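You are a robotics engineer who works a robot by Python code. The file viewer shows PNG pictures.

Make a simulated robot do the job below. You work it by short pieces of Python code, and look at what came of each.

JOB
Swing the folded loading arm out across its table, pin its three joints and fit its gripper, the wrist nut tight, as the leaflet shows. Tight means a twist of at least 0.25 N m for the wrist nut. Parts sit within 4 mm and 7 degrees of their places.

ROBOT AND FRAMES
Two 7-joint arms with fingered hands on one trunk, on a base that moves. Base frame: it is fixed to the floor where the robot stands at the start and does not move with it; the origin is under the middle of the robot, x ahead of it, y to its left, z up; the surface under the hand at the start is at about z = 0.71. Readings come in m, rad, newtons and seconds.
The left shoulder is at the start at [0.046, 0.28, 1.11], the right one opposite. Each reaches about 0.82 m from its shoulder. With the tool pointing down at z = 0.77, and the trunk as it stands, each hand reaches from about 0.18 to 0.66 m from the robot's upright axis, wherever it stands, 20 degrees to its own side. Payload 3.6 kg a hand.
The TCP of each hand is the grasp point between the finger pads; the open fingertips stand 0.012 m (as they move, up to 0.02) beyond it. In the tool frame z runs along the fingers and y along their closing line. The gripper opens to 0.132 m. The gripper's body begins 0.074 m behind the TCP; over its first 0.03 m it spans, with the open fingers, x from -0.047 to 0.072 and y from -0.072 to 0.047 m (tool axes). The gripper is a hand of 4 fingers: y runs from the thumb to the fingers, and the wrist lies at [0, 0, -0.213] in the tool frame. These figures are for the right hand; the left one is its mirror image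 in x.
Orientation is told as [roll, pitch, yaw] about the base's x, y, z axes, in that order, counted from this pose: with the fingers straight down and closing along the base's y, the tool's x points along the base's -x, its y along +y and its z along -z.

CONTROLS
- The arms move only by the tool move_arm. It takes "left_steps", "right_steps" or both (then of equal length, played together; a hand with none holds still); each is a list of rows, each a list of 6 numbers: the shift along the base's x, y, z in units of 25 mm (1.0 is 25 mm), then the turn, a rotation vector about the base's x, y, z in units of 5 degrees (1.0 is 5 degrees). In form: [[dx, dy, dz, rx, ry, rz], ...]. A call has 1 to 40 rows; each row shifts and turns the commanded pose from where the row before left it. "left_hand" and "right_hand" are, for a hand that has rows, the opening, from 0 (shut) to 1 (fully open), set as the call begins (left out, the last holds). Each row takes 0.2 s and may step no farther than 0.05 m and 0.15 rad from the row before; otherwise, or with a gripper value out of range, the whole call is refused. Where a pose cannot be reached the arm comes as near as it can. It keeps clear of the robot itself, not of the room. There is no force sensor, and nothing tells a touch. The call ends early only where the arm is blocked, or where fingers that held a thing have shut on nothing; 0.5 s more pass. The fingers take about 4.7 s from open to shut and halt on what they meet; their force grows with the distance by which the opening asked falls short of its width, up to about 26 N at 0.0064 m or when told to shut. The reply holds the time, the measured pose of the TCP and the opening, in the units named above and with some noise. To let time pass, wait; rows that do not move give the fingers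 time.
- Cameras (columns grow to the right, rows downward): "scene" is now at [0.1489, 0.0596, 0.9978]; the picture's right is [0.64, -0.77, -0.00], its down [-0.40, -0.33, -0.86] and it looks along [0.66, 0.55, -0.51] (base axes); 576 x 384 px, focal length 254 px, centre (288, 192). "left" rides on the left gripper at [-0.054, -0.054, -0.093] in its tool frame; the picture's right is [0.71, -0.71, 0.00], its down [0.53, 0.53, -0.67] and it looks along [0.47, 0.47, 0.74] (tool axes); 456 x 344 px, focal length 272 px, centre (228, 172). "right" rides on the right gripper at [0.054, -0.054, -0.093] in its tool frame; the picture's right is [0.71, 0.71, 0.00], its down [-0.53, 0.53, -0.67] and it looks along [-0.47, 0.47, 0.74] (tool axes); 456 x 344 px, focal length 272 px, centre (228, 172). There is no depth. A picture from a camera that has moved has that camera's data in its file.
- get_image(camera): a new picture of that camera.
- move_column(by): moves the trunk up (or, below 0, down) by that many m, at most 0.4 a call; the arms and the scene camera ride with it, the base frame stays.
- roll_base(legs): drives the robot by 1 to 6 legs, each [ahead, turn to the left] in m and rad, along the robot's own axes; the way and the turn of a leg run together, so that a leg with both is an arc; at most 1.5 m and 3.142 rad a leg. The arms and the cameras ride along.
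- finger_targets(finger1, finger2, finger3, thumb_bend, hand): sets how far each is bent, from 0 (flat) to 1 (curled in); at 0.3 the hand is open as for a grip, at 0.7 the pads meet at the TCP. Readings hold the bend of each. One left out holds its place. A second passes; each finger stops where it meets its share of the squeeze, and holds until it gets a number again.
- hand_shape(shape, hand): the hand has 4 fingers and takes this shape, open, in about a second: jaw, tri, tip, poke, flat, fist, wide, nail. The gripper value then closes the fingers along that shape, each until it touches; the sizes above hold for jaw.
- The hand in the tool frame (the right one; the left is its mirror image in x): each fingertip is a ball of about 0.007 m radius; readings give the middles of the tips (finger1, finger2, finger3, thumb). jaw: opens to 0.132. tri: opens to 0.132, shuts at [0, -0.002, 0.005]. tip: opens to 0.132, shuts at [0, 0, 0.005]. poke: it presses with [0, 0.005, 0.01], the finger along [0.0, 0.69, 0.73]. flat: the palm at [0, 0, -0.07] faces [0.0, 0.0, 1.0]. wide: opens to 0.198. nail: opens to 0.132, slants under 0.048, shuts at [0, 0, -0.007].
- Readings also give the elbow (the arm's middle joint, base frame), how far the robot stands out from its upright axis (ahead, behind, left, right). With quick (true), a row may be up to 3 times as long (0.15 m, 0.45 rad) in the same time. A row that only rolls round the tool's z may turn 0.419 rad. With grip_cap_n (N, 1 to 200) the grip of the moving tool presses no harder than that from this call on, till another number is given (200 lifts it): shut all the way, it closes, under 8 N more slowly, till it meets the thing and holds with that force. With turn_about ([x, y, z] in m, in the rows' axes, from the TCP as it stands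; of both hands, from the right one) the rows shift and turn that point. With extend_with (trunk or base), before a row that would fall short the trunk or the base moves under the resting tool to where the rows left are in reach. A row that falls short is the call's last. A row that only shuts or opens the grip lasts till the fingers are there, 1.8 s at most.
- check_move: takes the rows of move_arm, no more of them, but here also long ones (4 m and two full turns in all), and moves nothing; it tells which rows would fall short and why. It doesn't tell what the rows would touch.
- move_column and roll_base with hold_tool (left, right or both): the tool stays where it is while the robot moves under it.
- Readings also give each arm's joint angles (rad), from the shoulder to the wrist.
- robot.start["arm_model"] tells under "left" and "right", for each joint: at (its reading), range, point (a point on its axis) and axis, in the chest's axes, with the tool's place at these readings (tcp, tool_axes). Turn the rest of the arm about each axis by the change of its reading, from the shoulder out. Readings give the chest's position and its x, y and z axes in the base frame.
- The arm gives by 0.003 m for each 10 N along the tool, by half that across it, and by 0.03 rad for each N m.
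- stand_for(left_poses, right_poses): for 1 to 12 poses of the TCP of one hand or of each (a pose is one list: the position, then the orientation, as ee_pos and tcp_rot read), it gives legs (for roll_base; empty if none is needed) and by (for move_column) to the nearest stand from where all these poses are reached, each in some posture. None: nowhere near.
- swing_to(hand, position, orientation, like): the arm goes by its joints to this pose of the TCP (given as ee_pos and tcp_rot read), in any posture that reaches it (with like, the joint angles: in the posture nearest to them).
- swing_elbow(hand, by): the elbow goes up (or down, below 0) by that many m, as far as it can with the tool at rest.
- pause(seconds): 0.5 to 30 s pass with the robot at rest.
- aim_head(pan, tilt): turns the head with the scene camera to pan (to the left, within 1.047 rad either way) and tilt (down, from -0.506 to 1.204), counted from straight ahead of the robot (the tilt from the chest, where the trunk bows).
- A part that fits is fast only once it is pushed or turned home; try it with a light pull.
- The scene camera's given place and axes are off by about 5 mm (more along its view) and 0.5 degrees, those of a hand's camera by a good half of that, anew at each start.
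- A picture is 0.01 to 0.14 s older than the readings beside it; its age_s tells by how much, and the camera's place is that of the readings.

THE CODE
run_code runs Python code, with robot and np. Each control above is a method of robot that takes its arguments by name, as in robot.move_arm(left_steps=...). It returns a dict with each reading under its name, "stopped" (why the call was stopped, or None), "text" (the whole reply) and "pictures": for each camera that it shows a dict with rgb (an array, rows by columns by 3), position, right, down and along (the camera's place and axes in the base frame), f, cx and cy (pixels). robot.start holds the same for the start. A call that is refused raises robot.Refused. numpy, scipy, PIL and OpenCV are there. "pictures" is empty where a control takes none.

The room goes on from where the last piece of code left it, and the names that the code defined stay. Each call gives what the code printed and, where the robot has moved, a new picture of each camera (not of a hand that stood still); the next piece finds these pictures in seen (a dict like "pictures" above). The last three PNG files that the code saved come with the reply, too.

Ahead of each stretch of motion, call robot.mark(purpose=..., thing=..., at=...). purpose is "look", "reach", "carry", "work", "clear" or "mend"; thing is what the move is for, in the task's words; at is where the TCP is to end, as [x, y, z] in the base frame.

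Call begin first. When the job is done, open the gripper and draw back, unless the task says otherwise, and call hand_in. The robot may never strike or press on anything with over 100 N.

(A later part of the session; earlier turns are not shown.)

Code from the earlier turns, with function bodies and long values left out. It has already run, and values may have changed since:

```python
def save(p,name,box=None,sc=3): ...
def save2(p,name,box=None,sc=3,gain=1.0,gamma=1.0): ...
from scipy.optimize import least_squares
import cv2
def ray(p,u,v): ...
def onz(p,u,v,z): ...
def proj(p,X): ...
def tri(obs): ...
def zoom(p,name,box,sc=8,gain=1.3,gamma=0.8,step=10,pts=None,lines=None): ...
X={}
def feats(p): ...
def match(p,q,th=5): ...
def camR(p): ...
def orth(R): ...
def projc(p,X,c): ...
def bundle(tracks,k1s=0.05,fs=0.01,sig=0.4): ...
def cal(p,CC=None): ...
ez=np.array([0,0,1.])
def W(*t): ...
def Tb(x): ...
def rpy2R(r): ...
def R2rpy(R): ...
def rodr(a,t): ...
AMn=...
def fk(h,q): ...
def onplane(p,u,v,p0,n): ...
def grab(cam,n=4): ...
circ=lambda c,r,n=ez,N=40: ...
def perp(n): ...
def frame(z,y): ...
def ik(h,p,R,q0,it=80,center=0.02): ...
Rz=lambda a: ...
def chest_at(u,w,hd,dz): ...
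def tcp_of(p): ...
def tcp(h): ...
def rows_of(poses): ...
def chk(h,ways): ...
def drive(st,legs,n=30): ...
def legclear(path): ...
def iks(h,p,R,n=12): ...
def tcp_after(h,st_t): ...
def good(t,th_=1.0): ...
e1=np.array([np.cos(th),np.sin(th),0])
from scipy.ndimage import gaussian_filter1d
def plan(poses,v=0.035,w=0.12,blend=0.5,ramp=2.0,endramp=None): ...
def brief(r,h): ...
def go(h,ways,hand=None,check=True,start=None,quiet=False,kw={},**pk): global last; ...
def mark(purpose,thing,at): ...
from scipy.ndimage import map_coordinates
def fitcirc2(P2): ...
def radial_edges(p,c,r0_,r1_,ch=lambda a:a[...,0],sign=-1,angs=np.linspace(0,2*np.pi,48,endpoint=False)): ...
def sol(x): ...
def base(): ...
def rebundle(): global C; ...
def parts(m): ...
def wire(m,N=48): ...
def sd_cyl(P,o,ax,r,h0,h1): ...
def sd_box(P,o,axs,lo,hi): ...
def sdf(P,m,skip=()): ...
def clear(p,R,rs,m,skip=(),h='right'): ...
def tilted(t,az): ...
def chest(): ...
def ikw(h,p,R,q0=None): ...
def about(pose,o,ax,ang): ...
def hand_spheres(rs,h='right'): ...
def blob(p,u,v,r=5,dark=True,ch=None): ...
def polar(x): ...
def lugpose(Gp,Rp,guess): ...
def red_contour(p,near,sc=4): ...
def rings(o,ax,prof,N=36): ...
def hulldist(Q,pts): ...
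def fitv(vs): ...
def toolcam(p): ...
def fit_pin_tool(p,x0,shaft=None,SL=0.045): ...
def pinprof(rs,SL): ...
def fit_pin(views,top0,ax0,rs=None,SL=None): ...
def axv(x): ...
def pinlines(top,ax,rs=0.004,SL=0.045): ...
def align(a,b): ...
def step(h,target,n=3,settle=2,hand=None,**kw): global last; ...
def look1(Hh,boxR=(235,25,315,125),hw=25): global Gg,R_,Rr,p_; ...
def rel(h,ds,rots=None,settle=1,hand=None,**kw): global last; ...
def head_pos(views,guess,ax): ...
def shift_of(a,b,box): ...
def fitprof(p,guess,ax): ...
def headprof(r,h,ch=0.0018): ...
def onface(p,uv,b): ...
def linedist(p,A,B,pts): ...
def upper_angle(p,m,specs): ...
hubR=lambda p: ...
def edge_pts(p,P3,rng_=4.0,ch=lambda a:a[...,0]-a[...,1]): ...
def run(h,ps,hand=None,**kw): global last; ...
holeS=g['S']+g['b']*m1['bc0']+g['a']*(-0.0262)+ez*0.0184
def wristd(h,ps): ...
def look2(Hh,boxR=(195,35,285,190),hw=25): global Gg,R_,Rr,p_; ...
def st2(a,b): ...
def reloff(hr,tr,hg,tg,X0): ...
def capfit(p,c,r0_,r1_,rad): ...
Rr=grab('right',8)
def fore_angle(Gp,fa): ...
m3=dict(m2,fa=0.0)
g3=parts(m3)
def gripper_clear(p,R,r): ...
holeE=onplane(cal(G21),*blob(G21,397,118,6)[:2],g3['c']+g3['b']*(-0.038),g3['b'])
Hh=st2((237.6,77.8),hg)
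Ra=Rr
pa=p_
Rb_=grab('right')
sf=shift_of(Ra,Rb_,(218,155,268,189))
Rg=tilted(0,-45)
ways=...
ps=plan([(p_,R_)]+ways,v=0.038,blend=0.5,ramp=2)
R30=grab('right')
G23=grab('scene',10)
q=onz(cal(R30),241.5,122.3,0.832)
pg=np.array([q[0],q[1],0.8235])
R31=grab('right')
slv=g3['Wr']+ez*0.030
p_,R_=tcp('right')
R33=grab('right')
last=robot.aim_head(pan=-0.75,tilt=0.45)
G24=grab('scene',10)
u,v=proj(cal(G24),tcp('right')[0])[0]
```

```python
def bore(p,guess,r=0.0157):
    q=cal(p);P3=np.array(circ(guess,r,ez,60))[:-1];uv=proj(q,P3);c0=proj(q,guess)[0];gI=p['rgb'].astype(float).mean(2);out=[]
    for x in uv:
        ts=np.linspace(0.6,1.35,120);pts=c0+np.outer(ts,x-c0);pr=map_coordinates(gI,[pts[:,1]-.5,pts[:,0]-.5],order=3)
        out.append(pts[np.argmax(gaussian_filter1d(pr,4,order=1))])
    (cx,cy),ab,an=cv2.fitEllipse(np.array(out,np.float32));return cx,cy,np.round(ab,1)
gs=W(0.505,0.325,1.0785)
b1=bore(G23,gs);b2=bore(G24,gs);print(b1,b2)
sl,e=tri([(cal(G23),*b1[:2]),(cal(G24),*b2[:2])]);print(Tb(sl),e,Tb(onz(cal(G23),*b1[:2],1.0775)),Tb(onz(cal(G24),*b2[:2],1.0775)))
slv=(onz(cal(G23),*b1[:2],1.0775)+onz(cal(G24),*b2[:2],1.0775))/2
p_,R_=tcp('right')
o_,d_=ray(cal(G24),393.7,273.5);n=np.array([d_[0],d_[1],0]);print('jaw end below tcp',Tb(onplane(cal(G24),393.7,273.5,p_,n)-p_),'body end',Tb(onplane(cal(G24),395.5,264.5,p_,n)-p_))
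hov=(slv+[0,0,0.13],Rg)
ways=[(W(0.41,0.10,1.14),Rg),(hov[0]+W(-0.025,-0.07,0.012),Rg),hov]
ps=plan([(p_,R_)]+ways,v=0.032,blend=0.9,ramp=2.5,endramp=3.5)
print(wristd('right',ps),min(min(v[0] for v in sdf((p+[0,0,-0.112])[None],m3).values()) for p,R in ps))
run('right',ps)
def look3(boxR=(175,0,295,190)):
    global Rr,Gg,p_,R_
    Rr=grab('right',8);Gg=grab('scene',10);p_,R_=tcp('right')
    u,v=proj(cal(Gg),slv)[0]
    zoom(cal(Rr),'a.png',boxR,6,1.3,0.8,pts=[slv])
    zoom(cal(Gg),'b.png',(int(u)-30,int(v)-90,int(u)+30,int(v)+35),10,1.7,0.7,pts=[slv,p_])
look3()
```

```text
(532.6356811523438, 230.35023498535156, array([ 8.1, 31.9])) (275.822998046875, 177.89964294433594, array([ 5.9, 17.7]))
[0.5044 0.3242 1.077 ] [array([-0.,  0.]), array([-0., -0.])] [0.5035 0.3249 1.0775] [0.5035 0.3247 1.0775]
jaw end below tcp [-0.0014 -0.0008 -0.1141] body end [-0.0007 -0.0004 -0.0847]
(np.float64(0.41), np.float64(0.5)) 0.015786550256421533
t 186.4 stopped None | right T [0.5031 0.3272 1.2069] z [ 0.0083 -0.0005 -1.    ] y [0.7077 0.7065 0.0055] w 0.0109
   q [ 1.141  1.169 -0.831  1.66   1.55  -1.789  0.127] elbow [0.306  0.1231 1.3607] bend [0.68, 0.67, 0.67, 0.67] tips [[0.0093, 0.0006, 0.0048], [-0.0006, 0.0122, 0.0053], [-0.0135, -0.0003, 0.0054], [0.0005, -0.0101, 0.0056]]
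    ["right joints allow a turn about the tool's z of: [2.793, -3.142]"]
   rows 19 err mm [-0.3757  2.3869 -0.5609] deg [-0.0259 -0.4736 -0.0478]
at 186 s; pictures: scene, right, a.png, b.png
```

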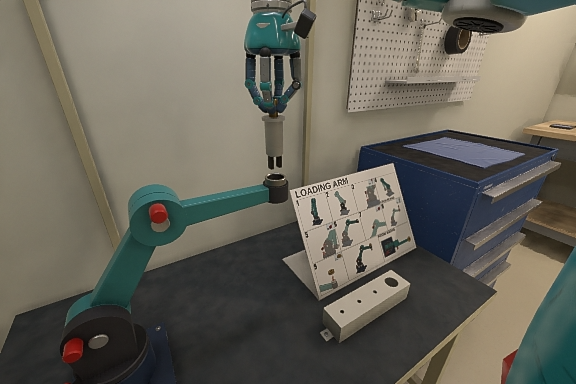

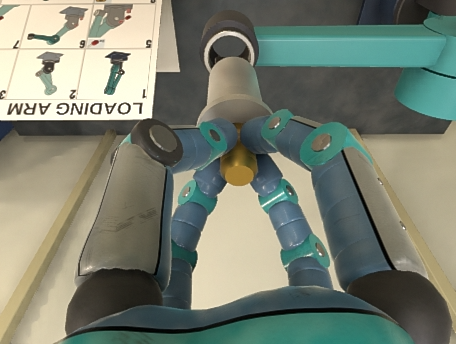

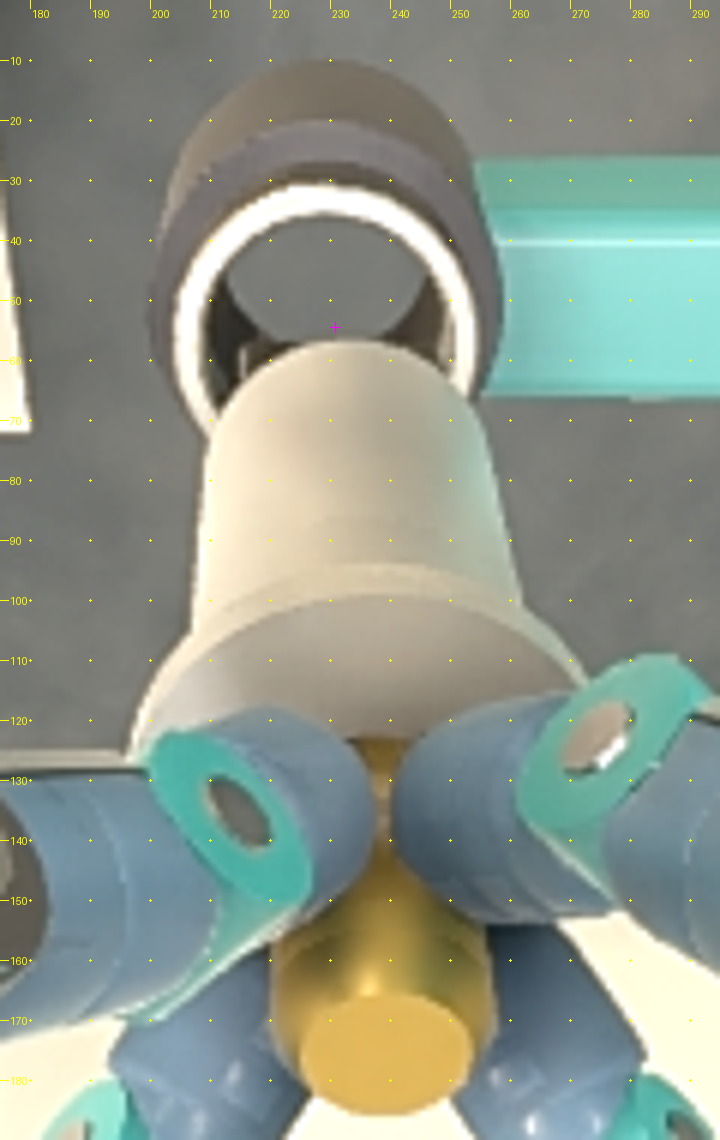

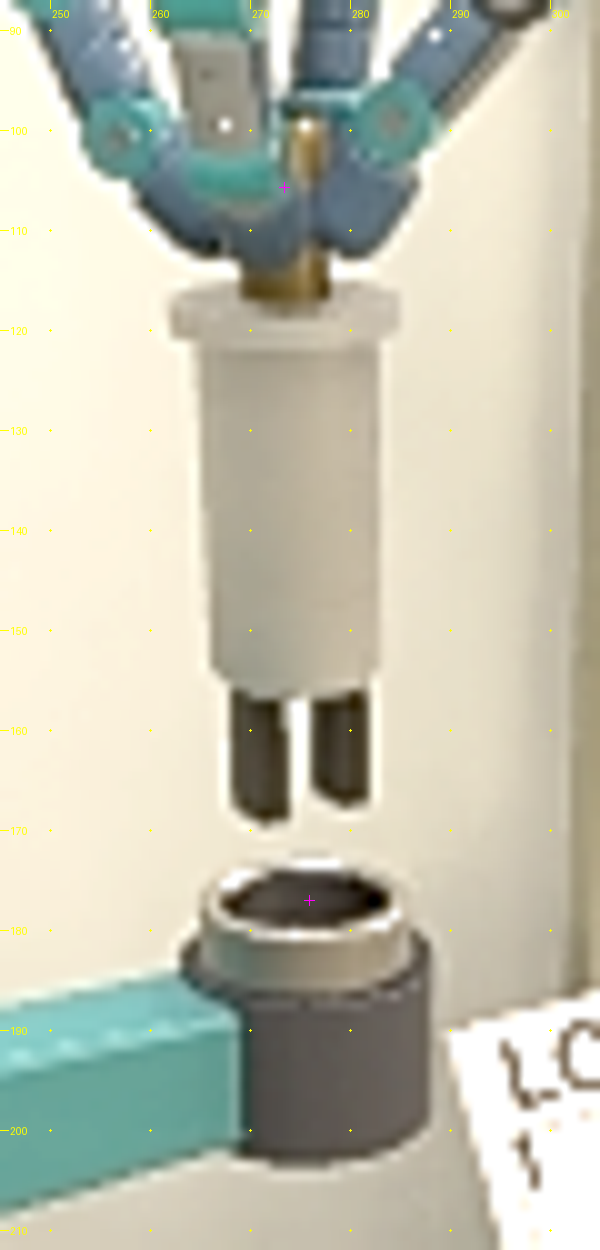

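```python
r_,g_=cal(Rr),cal(Gg)
Ering=radial_edges(Rr,(229,56),22.5,28,sign=-1,angs=np.radians(np.linspace(150,380,40)))
bg=bore(Gg,slv);print(bg)
for z in [1.076,1.0775,1.079]:
    cf,e=fitcirc2(np.array([onz(r_,u,v,z)[:2] for u,v in Ering]));print(z,Tb([cf[0],cf[1],z]),cf[2],e,Tb(onz(g_,*bg[:2],z)))
cf,e=fitcirc2(np.array([onz(r_,u,v,1.0775)[:2] for u,v in Ering]));sR=proj(r_,[cf[0],cf[1],1.0775])[0]
SL=st2(sR,bg);print('sleeve',Tb(SL))
off=np.array(bg[:2])-proj(g_,SL)[0];print(off)
bodyR=np.array([(207.2,100),(207.9,88),(209.2,75),(212.5,67),(220,60),(233,56.4),(246,60),(253,66),(256.3,75),(259,88),(261.6,99)])
bodyG=np.array([(264.6,123),(265.3,138),(266,153),(268,155.5),(274.5,156.7),(281,155.3),(282.9,153),(283,138),(283.1,123)])-off
def f(x):
    top=p_+W(x[:3]/1000);ax=W(x[3]/100,x[4]/100,-1);ax/=np.linalg.norm(ax);r=x[5]/1000;h=x[6]/1000
    B=rings(top,ax,[(0.02,r),(h-0.002,r),(h,r-0.0012)],72)
    return np.r_[hulldist(proj(r_,B),bodyR),hulldist(proj(g_,B),bodyG)*1.5,(proj(r_,top)[0]-[239.3,176.2])*2,(x[2]-7.5)/1.5]
s_=least_squares(f,[0,0,7.5,0,0,15,92]);x=s_.x;print(x,np.round(s_.fun,1))
top=p_+W(x[:3]/1000);ax=W(x[3]/100,x[4]/100,-1);ax/=np.linalg.norm(ax);end=top+ax*x[6]/1000
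print('body end - sleeve',Tb(end-SL)*1000,'tilt deg',np.degrees(Tb(ax)[:2]))
```

```text
(275.70574951171875, 176.99789428710938, array([ 6. , 17.1]))
1.076 [0.5068 0.3233 1.076 ] 0.020268391720705128 0.00013757336106724174 [0.5071 0.3233 1.076 ]
1.0775 [0.5062 0.3233 1.0775] 0.020132985790376152 0.00013665272414554333 [0.5039 0.325  1.0775]
1.079 [0.5057 0.3233 1.079 ] 0.019997579378498675 0.00013573210019395037 [0.5007 0.3268 1.079 ]
  res [array([0.1, 0. ]), array([0., 0.])]
sleeve [0.5067 0.3233 1.0761]
[-0.0651 -0.0134]
[ 3.2794 -0.2939  8.0483 -2.8963 -1.5851 16.038  92.2123] [ 0.1  0.2  0.   0.2  0.1 -0.  -0.1  0.3 -0.1 -0.1  0.1 -0.5 -0.2  0.2  0.   0.5 -0.1 -1.1 -0.5  0.4 -0.1 -0.1  0.4]
body end - sleeve [-3.016   2.1193 46.7265] tilt deg [-1.6586 -0.9077]
at 186 s; pictures: none, as the robot has not moved
```

```python
end_t=(end-p_)@R_;gtop_t=(top-p_)@R_
Ri=align(ax,-ez)@R_
go('right',[(SL+[0,0,0.040]-Ri@end_t,Ri),(SL+[0,0,0.005]-Ri@end_t,Ri)],v=0.008,blend=0.2,ramp=1.5,endramp=2.5)
look3((185,10,285,130))
```

```text
t 188.5 stopped None | right T [0.5036 0.3214 1.1645] z [ 0.0312  0.0115 -0.9994] y [0.7067 0.7068 0.0302] w 0.0113
   q [ 1.044  1.178 -0.84   1.696  1.489 -1.684  0.117] elbow [0.2953 0.1127 1.3438] bend [0.68, 0.67, 0.67, 0.67] tips [[0.0093, 0.0006, 0.0048], [-0.0006, 0.0122, 0.0053], [-0.0135, -0.0003, 0.0054], [0.0005, -0.0101, 0.0056]]
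    ["right joints allow a turn about the tool's z of: [2.967, -2.967]"]
   rows 8 err mm [-0.054  -2.3175 -0.629 ] deg [-0.2226  0.3466  0.0435]
at 189 s; pictures: scene, right, a.png, b.png
```

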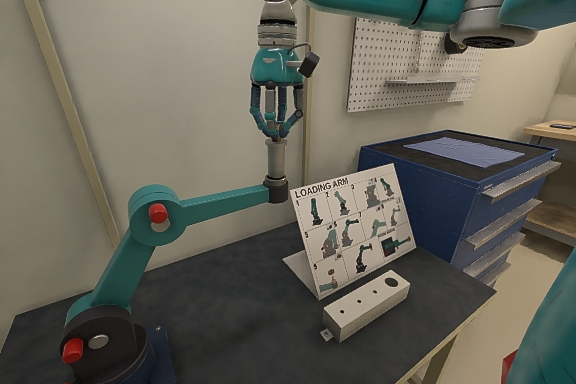

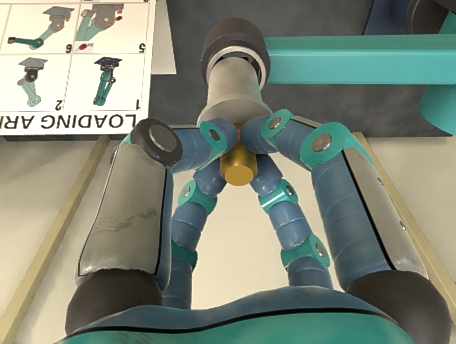

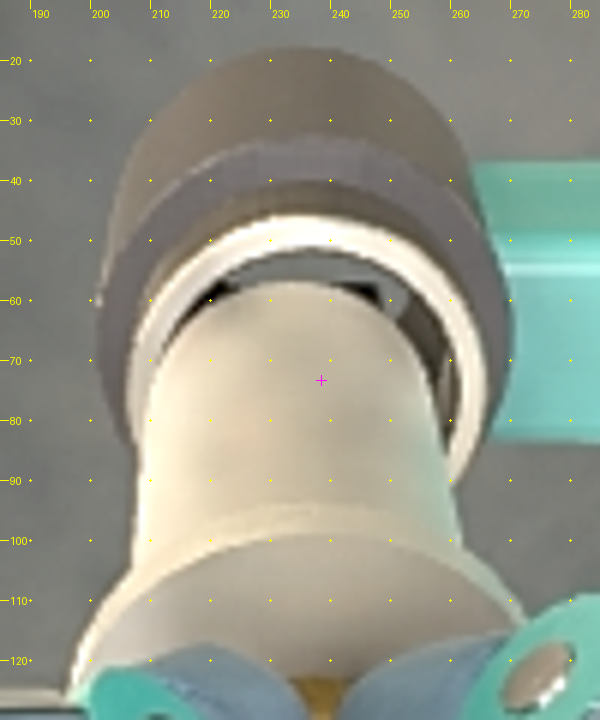

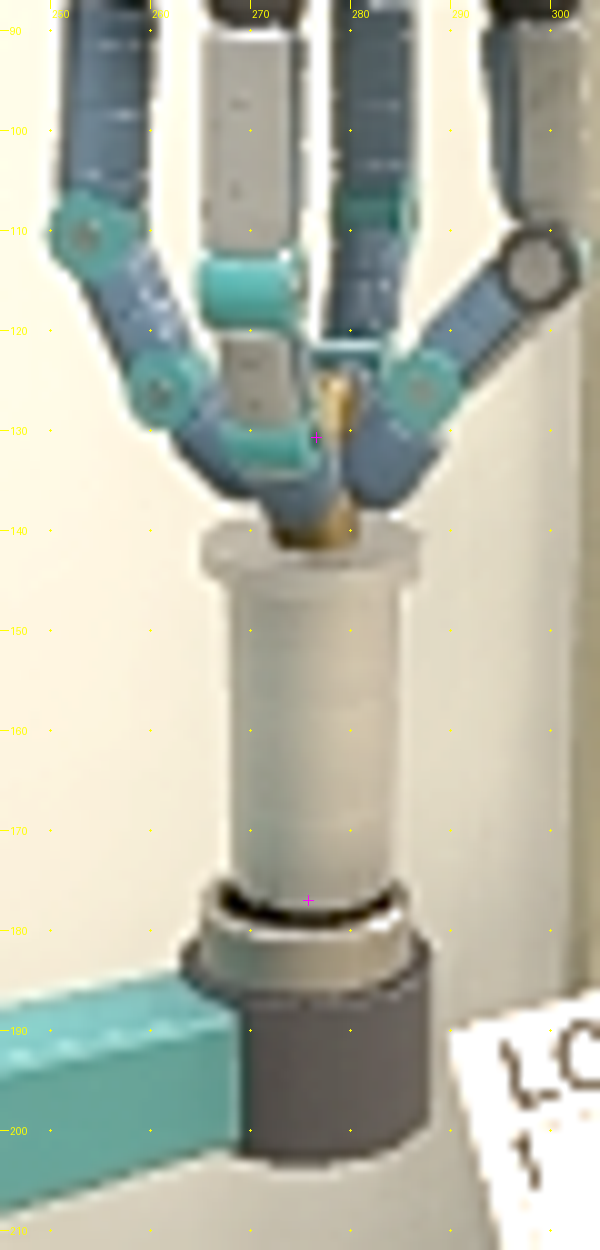

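```python
Ra=Rr
rel('right',[(-0.1,1.2,0),(-0.1,0.8,-1),(0,0,-2),(0,0,-3),(0,0,-4),(0,0,-4)],settle=0)
look3((185,10,295,190))
print(shift_of(Ra,Rr,(215,160,262,190)),shift_of(Ra,Rr,(210,88,262,108)))
```

```text
t 190.2 stopped None | right T [0.5037 0.323  1.1516] z [ 0.0334  0.0113 -0.9994] y [0.708  0.7055 0.0316] w 0.0113
   q [ 1.023  1.166 -0.85   1.696  1.466 -1.662  0.119] elbow [0.2946 0.1119 1.3343] bend [0.68, 0.67, 0.67, 0.67] tips [[0.0093, 0.0006, 0.0048], [-0.0006, 0.0122, 0.0053], [-0.0135, -0.0003, 0.0054], [0.0005, -0.0101, 0.0056]]
    ["right joints allow a turn about the tool's z of: [2.967, -3.142]"]
   asked [ -0.2   2.  -14. ] got [  0.0917   1.5954 -12.9215]
(array([0., 0.]), 0.999) (array([-0.875,  0.25 ]), 0.957)
at 190 s; pictures: scene, right, a.png, b.png
```

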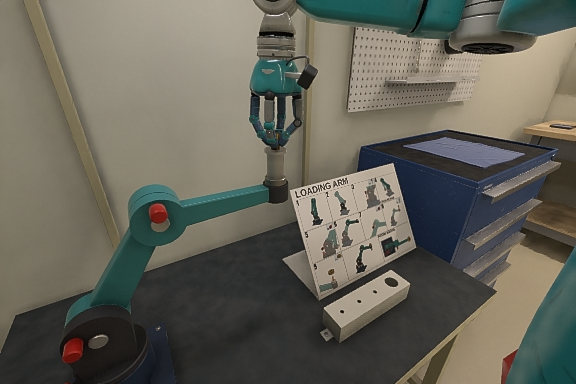

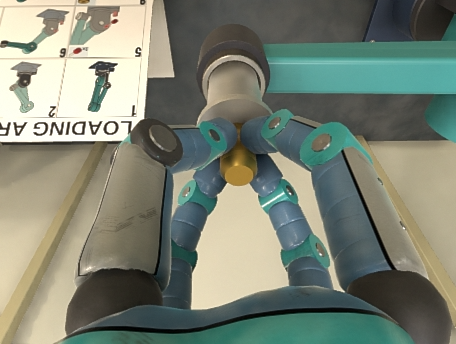

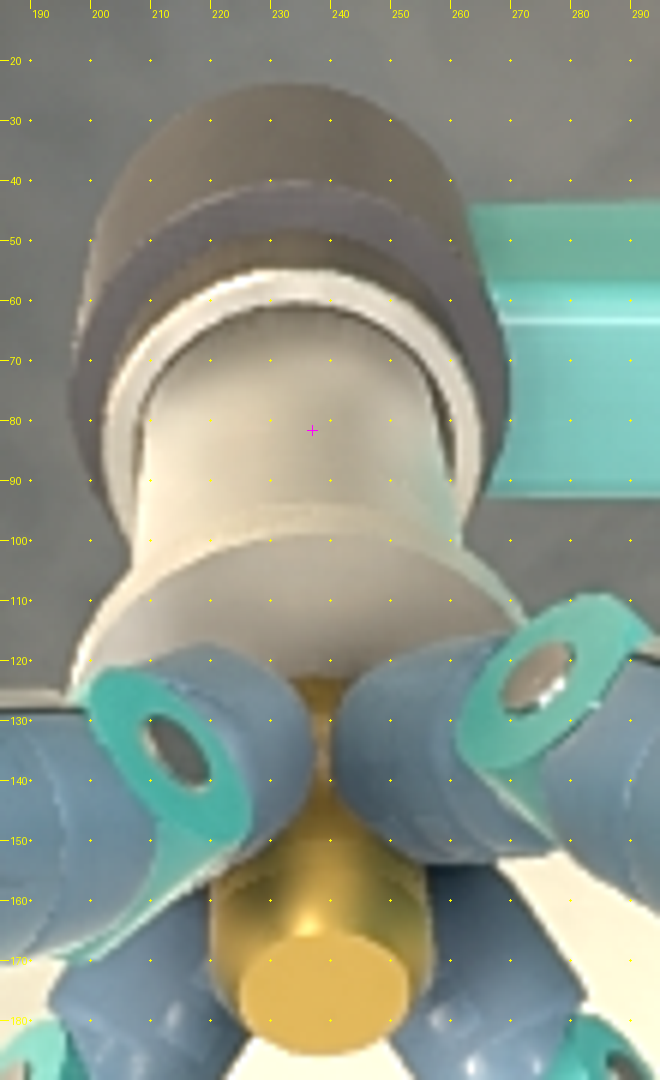

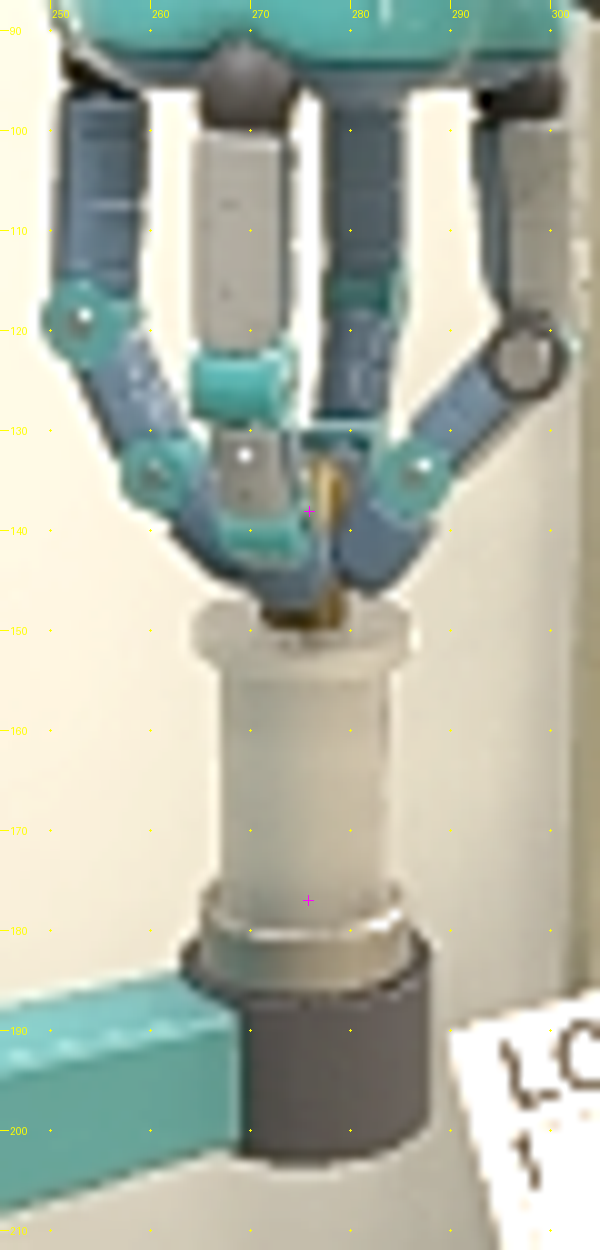

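```python
n=(SL-cal(Gg)['position'])*[1,1,0]
rem=(onplane(cal(Gg),275.3,152.6,SL,n)-onplane(cal(Gg),275.6,177,SL,n))[2];print(rem)
mark('work','gripper',p_-[0,0,rem])
rel('right',[(0,0,-4),(0,0,-8),(0,0,-9),(0,0,-9),(0,0,-7),(0,0,-5),(0,0,-(rem*1000-42+2)),(0,0,-2)],settle=1)
look3((185,30,295,190))
print(shift_of(Ra,Rr,(215,160,262,190)))
u,v=proj(cal(Gg),SL)[0]
zoom(cal(Gg),'b.png',(int(u)-35,int(v)-40,int(u)+35,int(v)+55),12,1.7,0.7)
```

```text
0.048249915157668966
t 192.5 stopped None | right T [0.5045 0.324  1.0997] z [ 0.0326  0.0103 -0.9994] y [0.7071 0.7064 0.0304] w 0.0114
   q [ 0.942  1.131 -0.883  1.684  1.391 -1.574  0.113] elbow [0.2939 0.1153 1.3109] bend [0.68, 0.67, 0.67, 0.67] tips [[0.0093, 0.0006, 0.0048], [-0.0006, 0.0122, 0.0053], [-0.0135, -0.0003, 0.0054], [0.0005, -0.0101, 0.0056]]
    ["right joints allow a turn about the tool's z of: [2.967, -3.142]"]
   asked [  0.       0.     -52.2499] got [  0.752    0.9587 -51.967 ]
(array([-0.375,  1.   ]), 0.974)
at 193 s; pictures: scene, right, a.png, b.png
```

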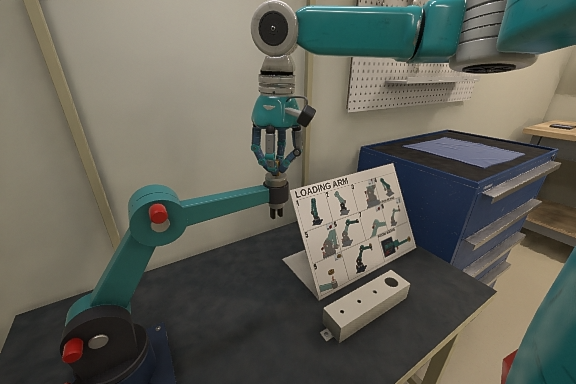

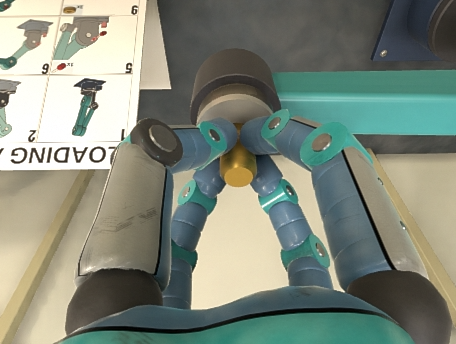

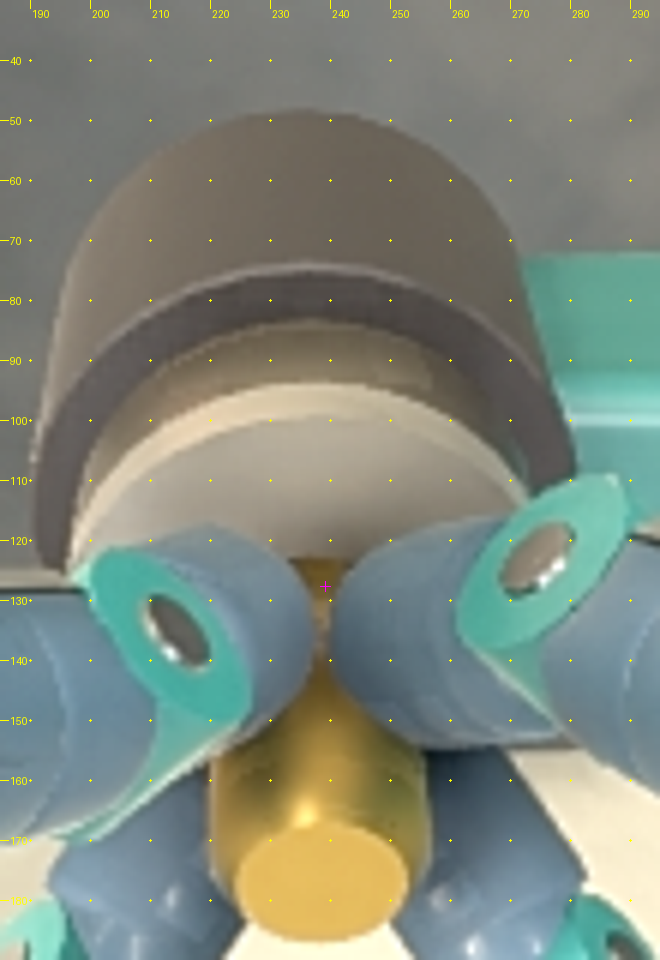

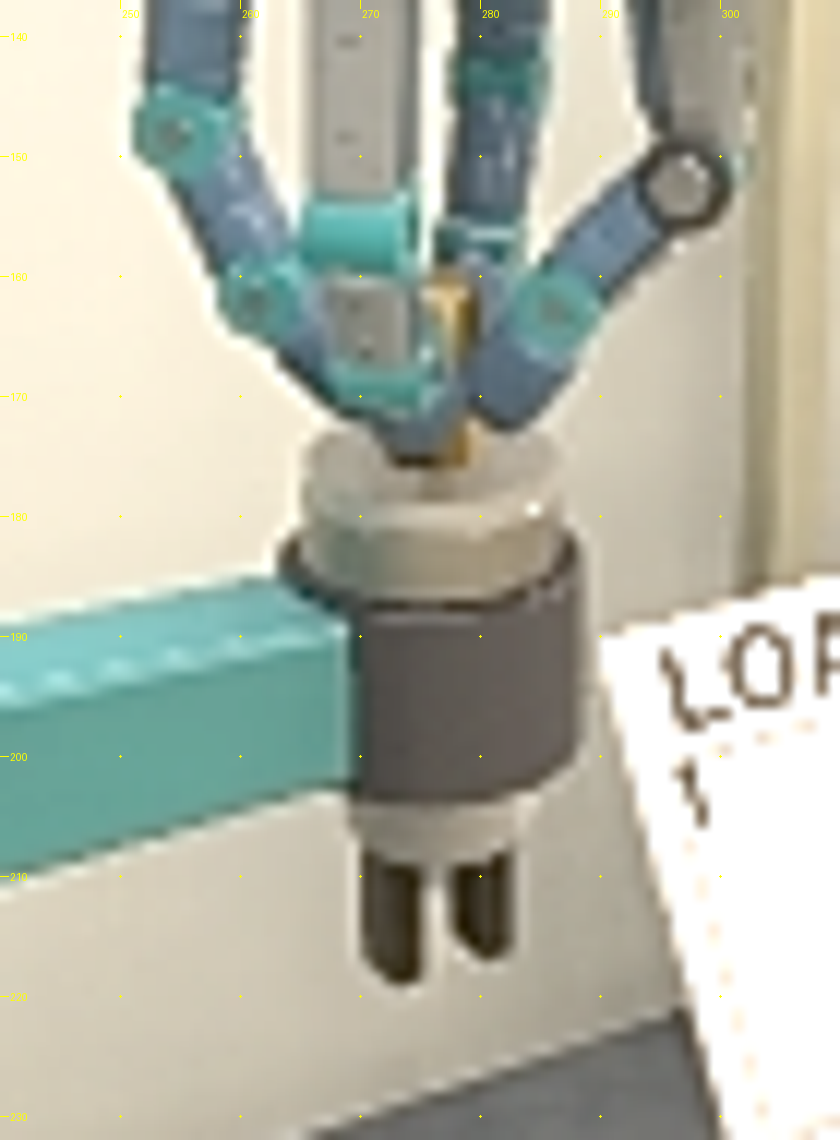

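```python
p_,R_=tcp('right')
b=last['robot x, y, heading'];Rb=Rz(b[2]);pb=np.array([b[0],b[1],0])
parkR=pb+Rb@np.array([0.36,-0.30,1.2])
mark('clear','gripper',parkR)
last=robot.move_arm(right_steps=[[0]*6],right_hand=0.28);brief(last,'right')
go('right',[(p_+[0,0,0.06],R_),(parkR,Rg)],v=0.03,blend=0.6)
R34=grab('right');G25=grab('scene',10)
st0=base();legs=[[0.05,-1.0]];pth=drive(st0,legs);print(pth[-1],legclear(pth))
mark('carry','wrist nut',SL+[0,0,0.01])
last=robot.roll_base(legs=legs);print(last['stopped'],base());brief(last,'left')
st=base();pc,Rc=chest();print(Tb(Rc@AMn['left']['pt'][1]+pc),np.linalg.norm((Rc@AMn['left']['pt'][1]+pc-SL)[:2]))
az=np.arctan2(*(Tb(SL)[:2]-st[:2]-0.06*np.array([np.cos(st[2]),np.sin(st[2])]))[::-1])-st[2];print(az)
last=robot.aim_head(pan=float(az+0.15),tilt=0.4)
G26=grab('scene',10);Lf8=grab('left')
u,v=proj(cal(G26),SL)[0]
zoom(cal(G26),'b.png',(int(u)-35,int(v)-40,int(u)+35,int(v)+55),12,1.7,0.7,pts=[SL])
u,v=proj(cal(G25),SL)[0]
zoom(cal(G25),'a.png',(int(u)-35,int(v)-40,int(u)+35,int(v)+55),12,1.7,0.7,pts=[SL])
```

```text
t 194.0 stopped None | right T [0.5024 0.3236 1.0961] z [ 0.0316  0.0104 -0.9994] y [0.7063 0.7073 0.0297] w 0.036
   q [ 0.937  1.131 -0.885  1.686  1.389 -1.569  0.112] elbow [0.2917 0.116  1.3079] bend [0.59, 0.59, 0.59, 0.59] tips [[0.0242, 0.0003, 0.0058], [-0.0002, 0.025, 0.0048], [-0.0244, 0.0002, 0.0042], [-0.0001, -0.025, 0.005]]
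    ["right joints allow a turn about the tool's z of: [2.967, -3.142]"]
t 196.3 stopped None | right T [0.3747 0.3565 1.2031] z [ 0.0038 -0.0013 -1.    ] y [0.7078 0.7064 0.0018] w 0.036
   q [ 1.042  1.295 -0.757  2.192  1.677 -1.751  0.536] elbow [0.2754 0.0891 1.3646] bend [0.59, 0.59, 0.59, 0.59] tips [[0.0242, 0.0003, 0.0058], [-0.0002, 0.025, 0.0048], [-0.0244, 0.0002, 0.0042], [-0.0001, -0.025, 0.005]]
    ["right joints allow a turn about the tool's z of: [2.443, -3.491]"]
   rows 9 err mm [0.0937 0.6395 3.0911] deg [-0.0728 -0.2162 -0.0555]
[ 0.0075  0.5632 -0.7975] [np.float64(0.443), np.float64(0.049)]
None [ 0.0347  0.5905 -0.7785]
t 199.9 stopped None | left T [0.558  0.6784 1.3056] z [-0.0037  0.0022 -1.    ] y [-0.4116  0.9114  0.0036] w 0.0449
   q [ 0.661  1.763 -0.215  2.068 -1.161  1.834  0.298] elbow [0.4956 0.9496 1.4325] bend [0.57, 0.55, 0.56, 0.58] tips [[-0.0286, 0.0008, 0.0042], [-0.0003, 0.0322, 0.0054], [0.0304, -0.0002, 0.005], [0.0004, -0.0254, 0.0048]]
[0.2554 0.7648 1.3606] 0.5079873126657676
0.295696159489307
at 202 s; pictures: scene, right, left, b.png, a.png
```

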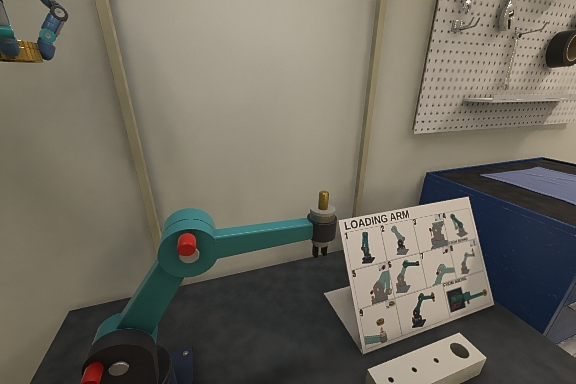

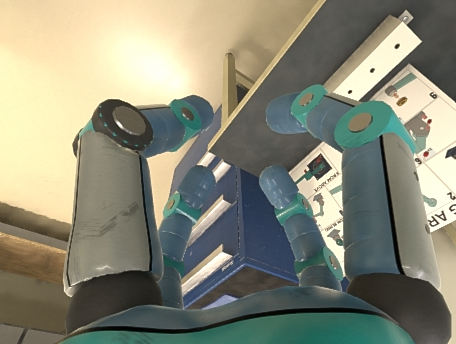

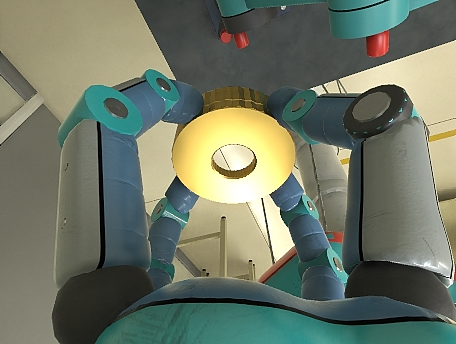

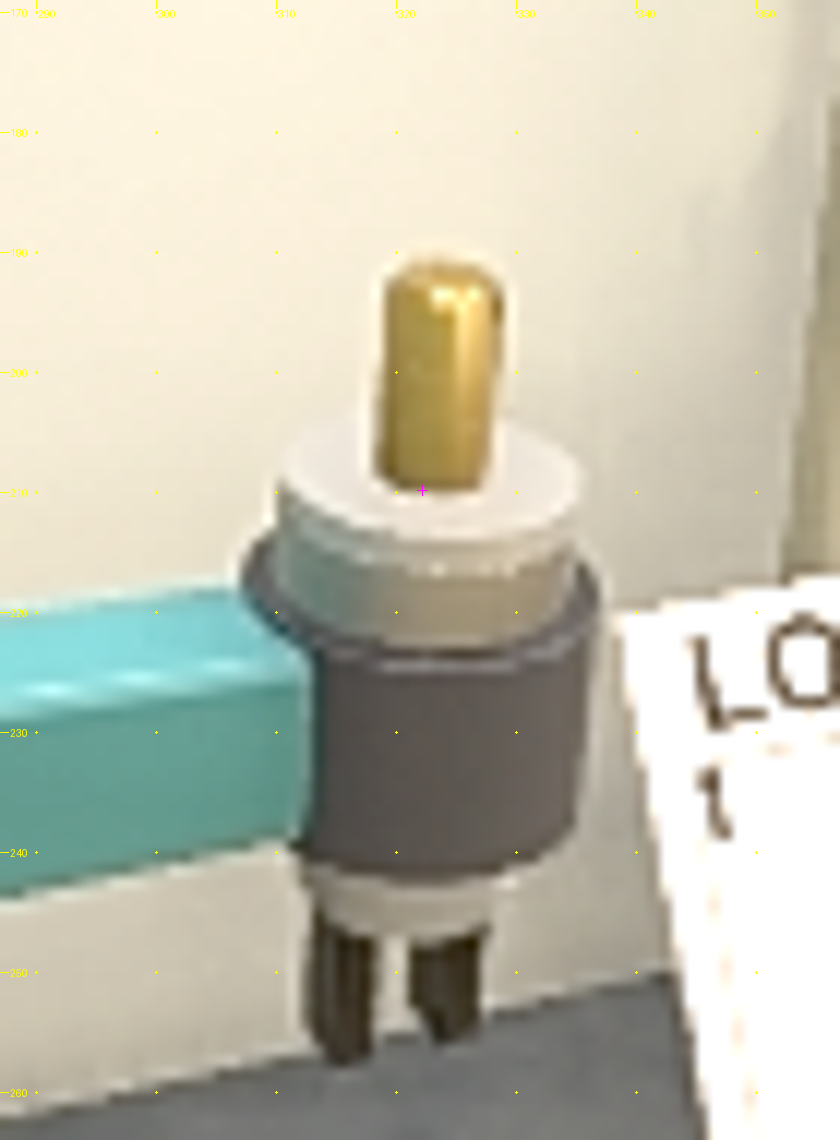

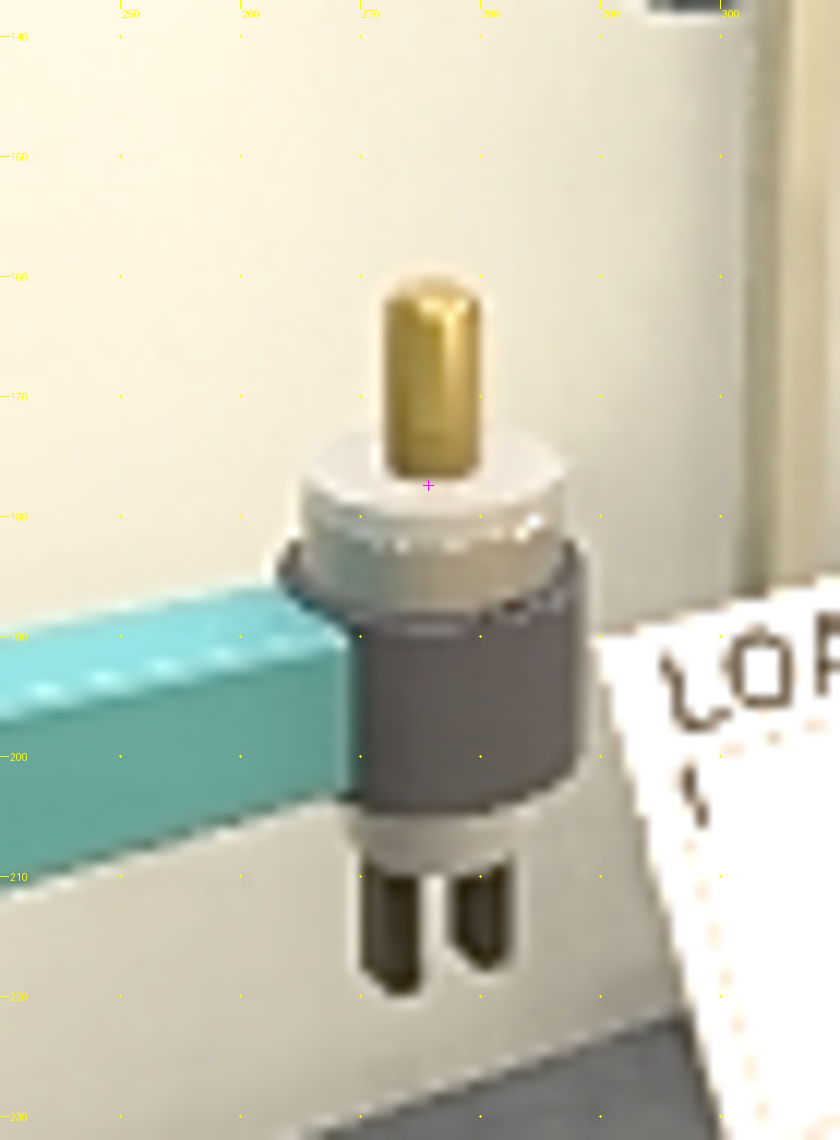

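```python
G27=grab('scene',8);Lf9=grab('left',8)
zoom(G27,'a.png',(0,0,576,384),2,step=50)
zoom(Lf9,'b.png',(0,0,456,344),2.5,step=50)
zoom(G27,'c.png',(295,175,355,240),14,step=10)
```

```text
at 202 s; pictures: a.png, b.png, c.png
```

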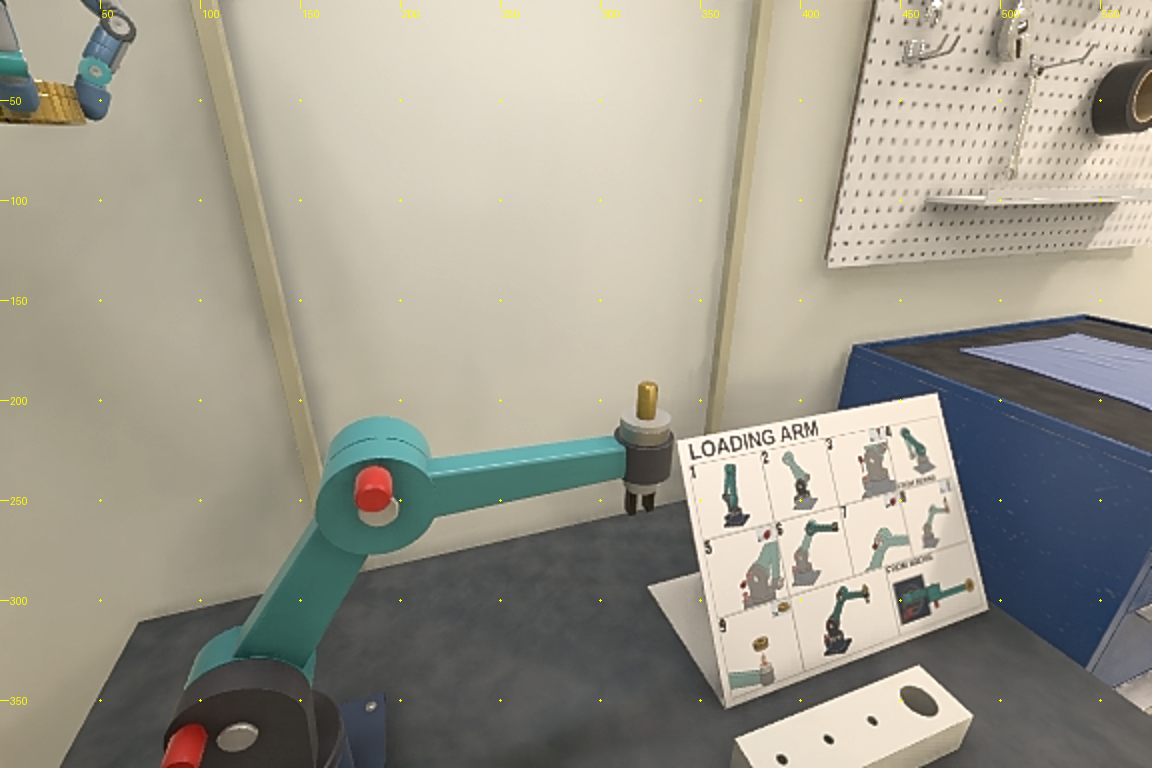

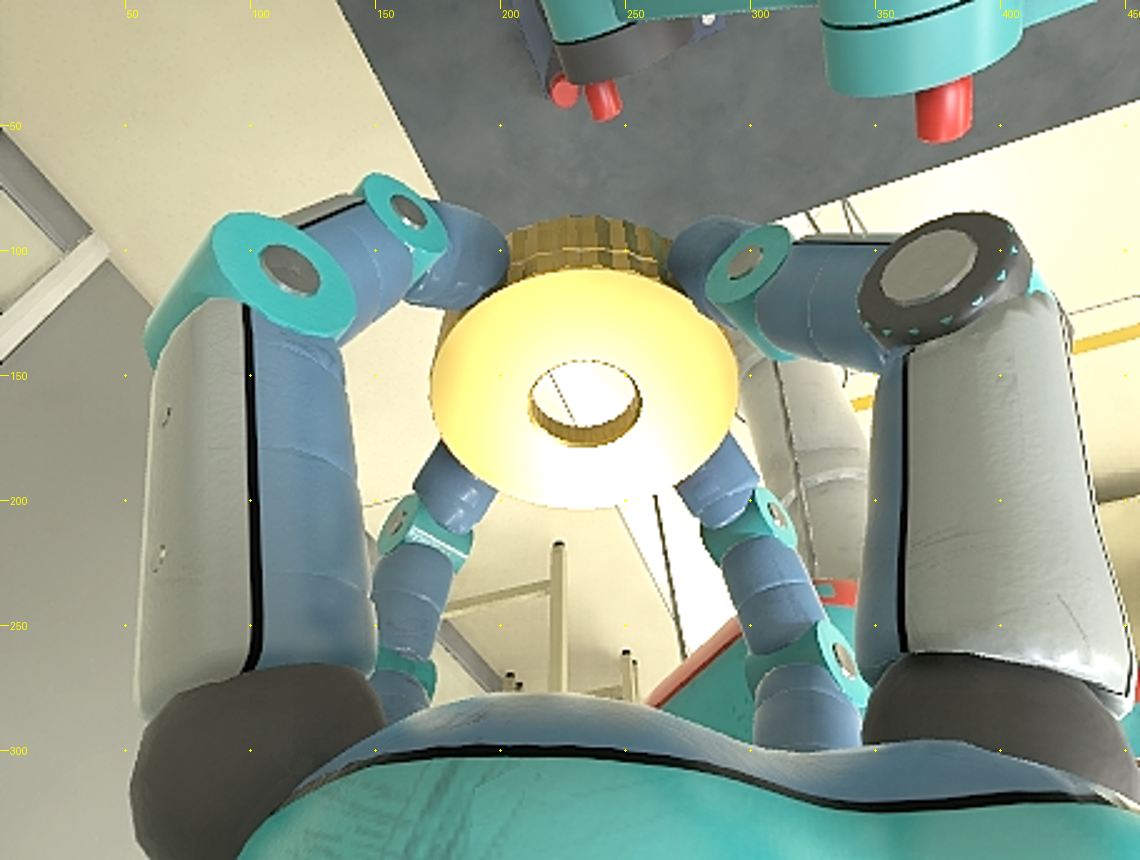

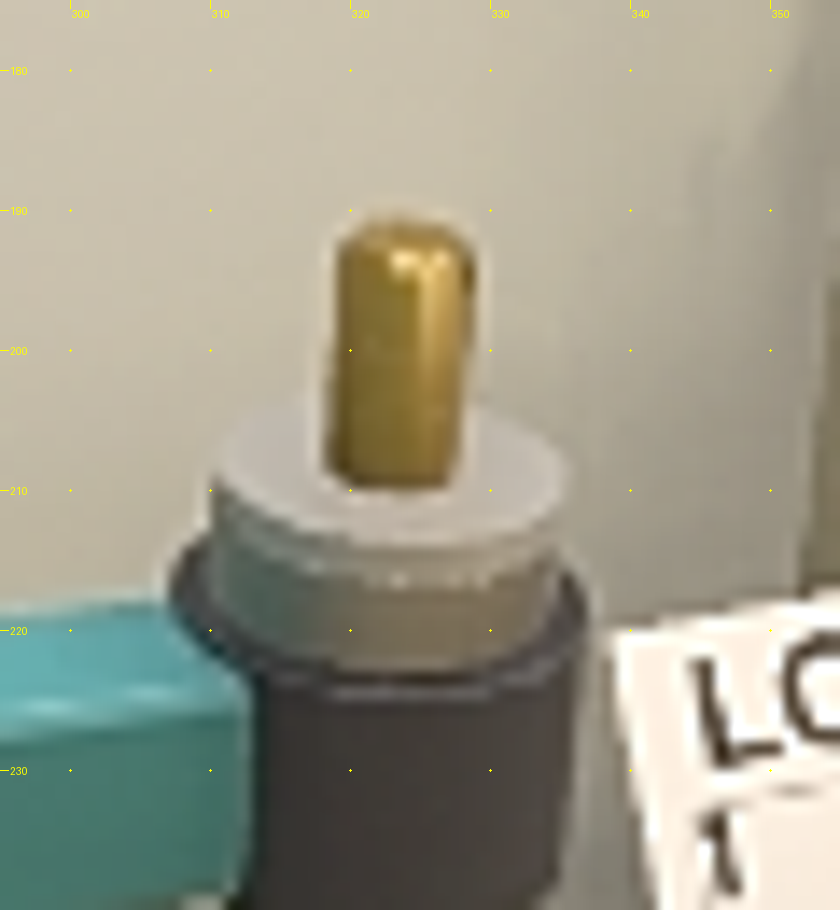

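```python
zoom(Lf9,'a.png',(160,75,310,215),7,gain=0.95,gamma=1.6,step=10)
zoom(Lf9,'b.png',(203,135,265,187),16,gain=0.95,gamma=1.6,step=10)
Lt=toolcam(Lf9);print(Lt['position'],Lt['right'],Lt['down'],Lt['along'])
zoom(G27,'c.png',(355,290,445,350),12,gain=1.0,gamma=1.2,step=10)
```

```text
[-0.0564 -0.0507 -0.0914] [ 0.7098 -0.7044 -0.0078] [ 0.5169  0.5283 -0.6736] [0.4786 0.4741 0.739 ]
at 202 s; pictures: a.png, b.png, c.png
```

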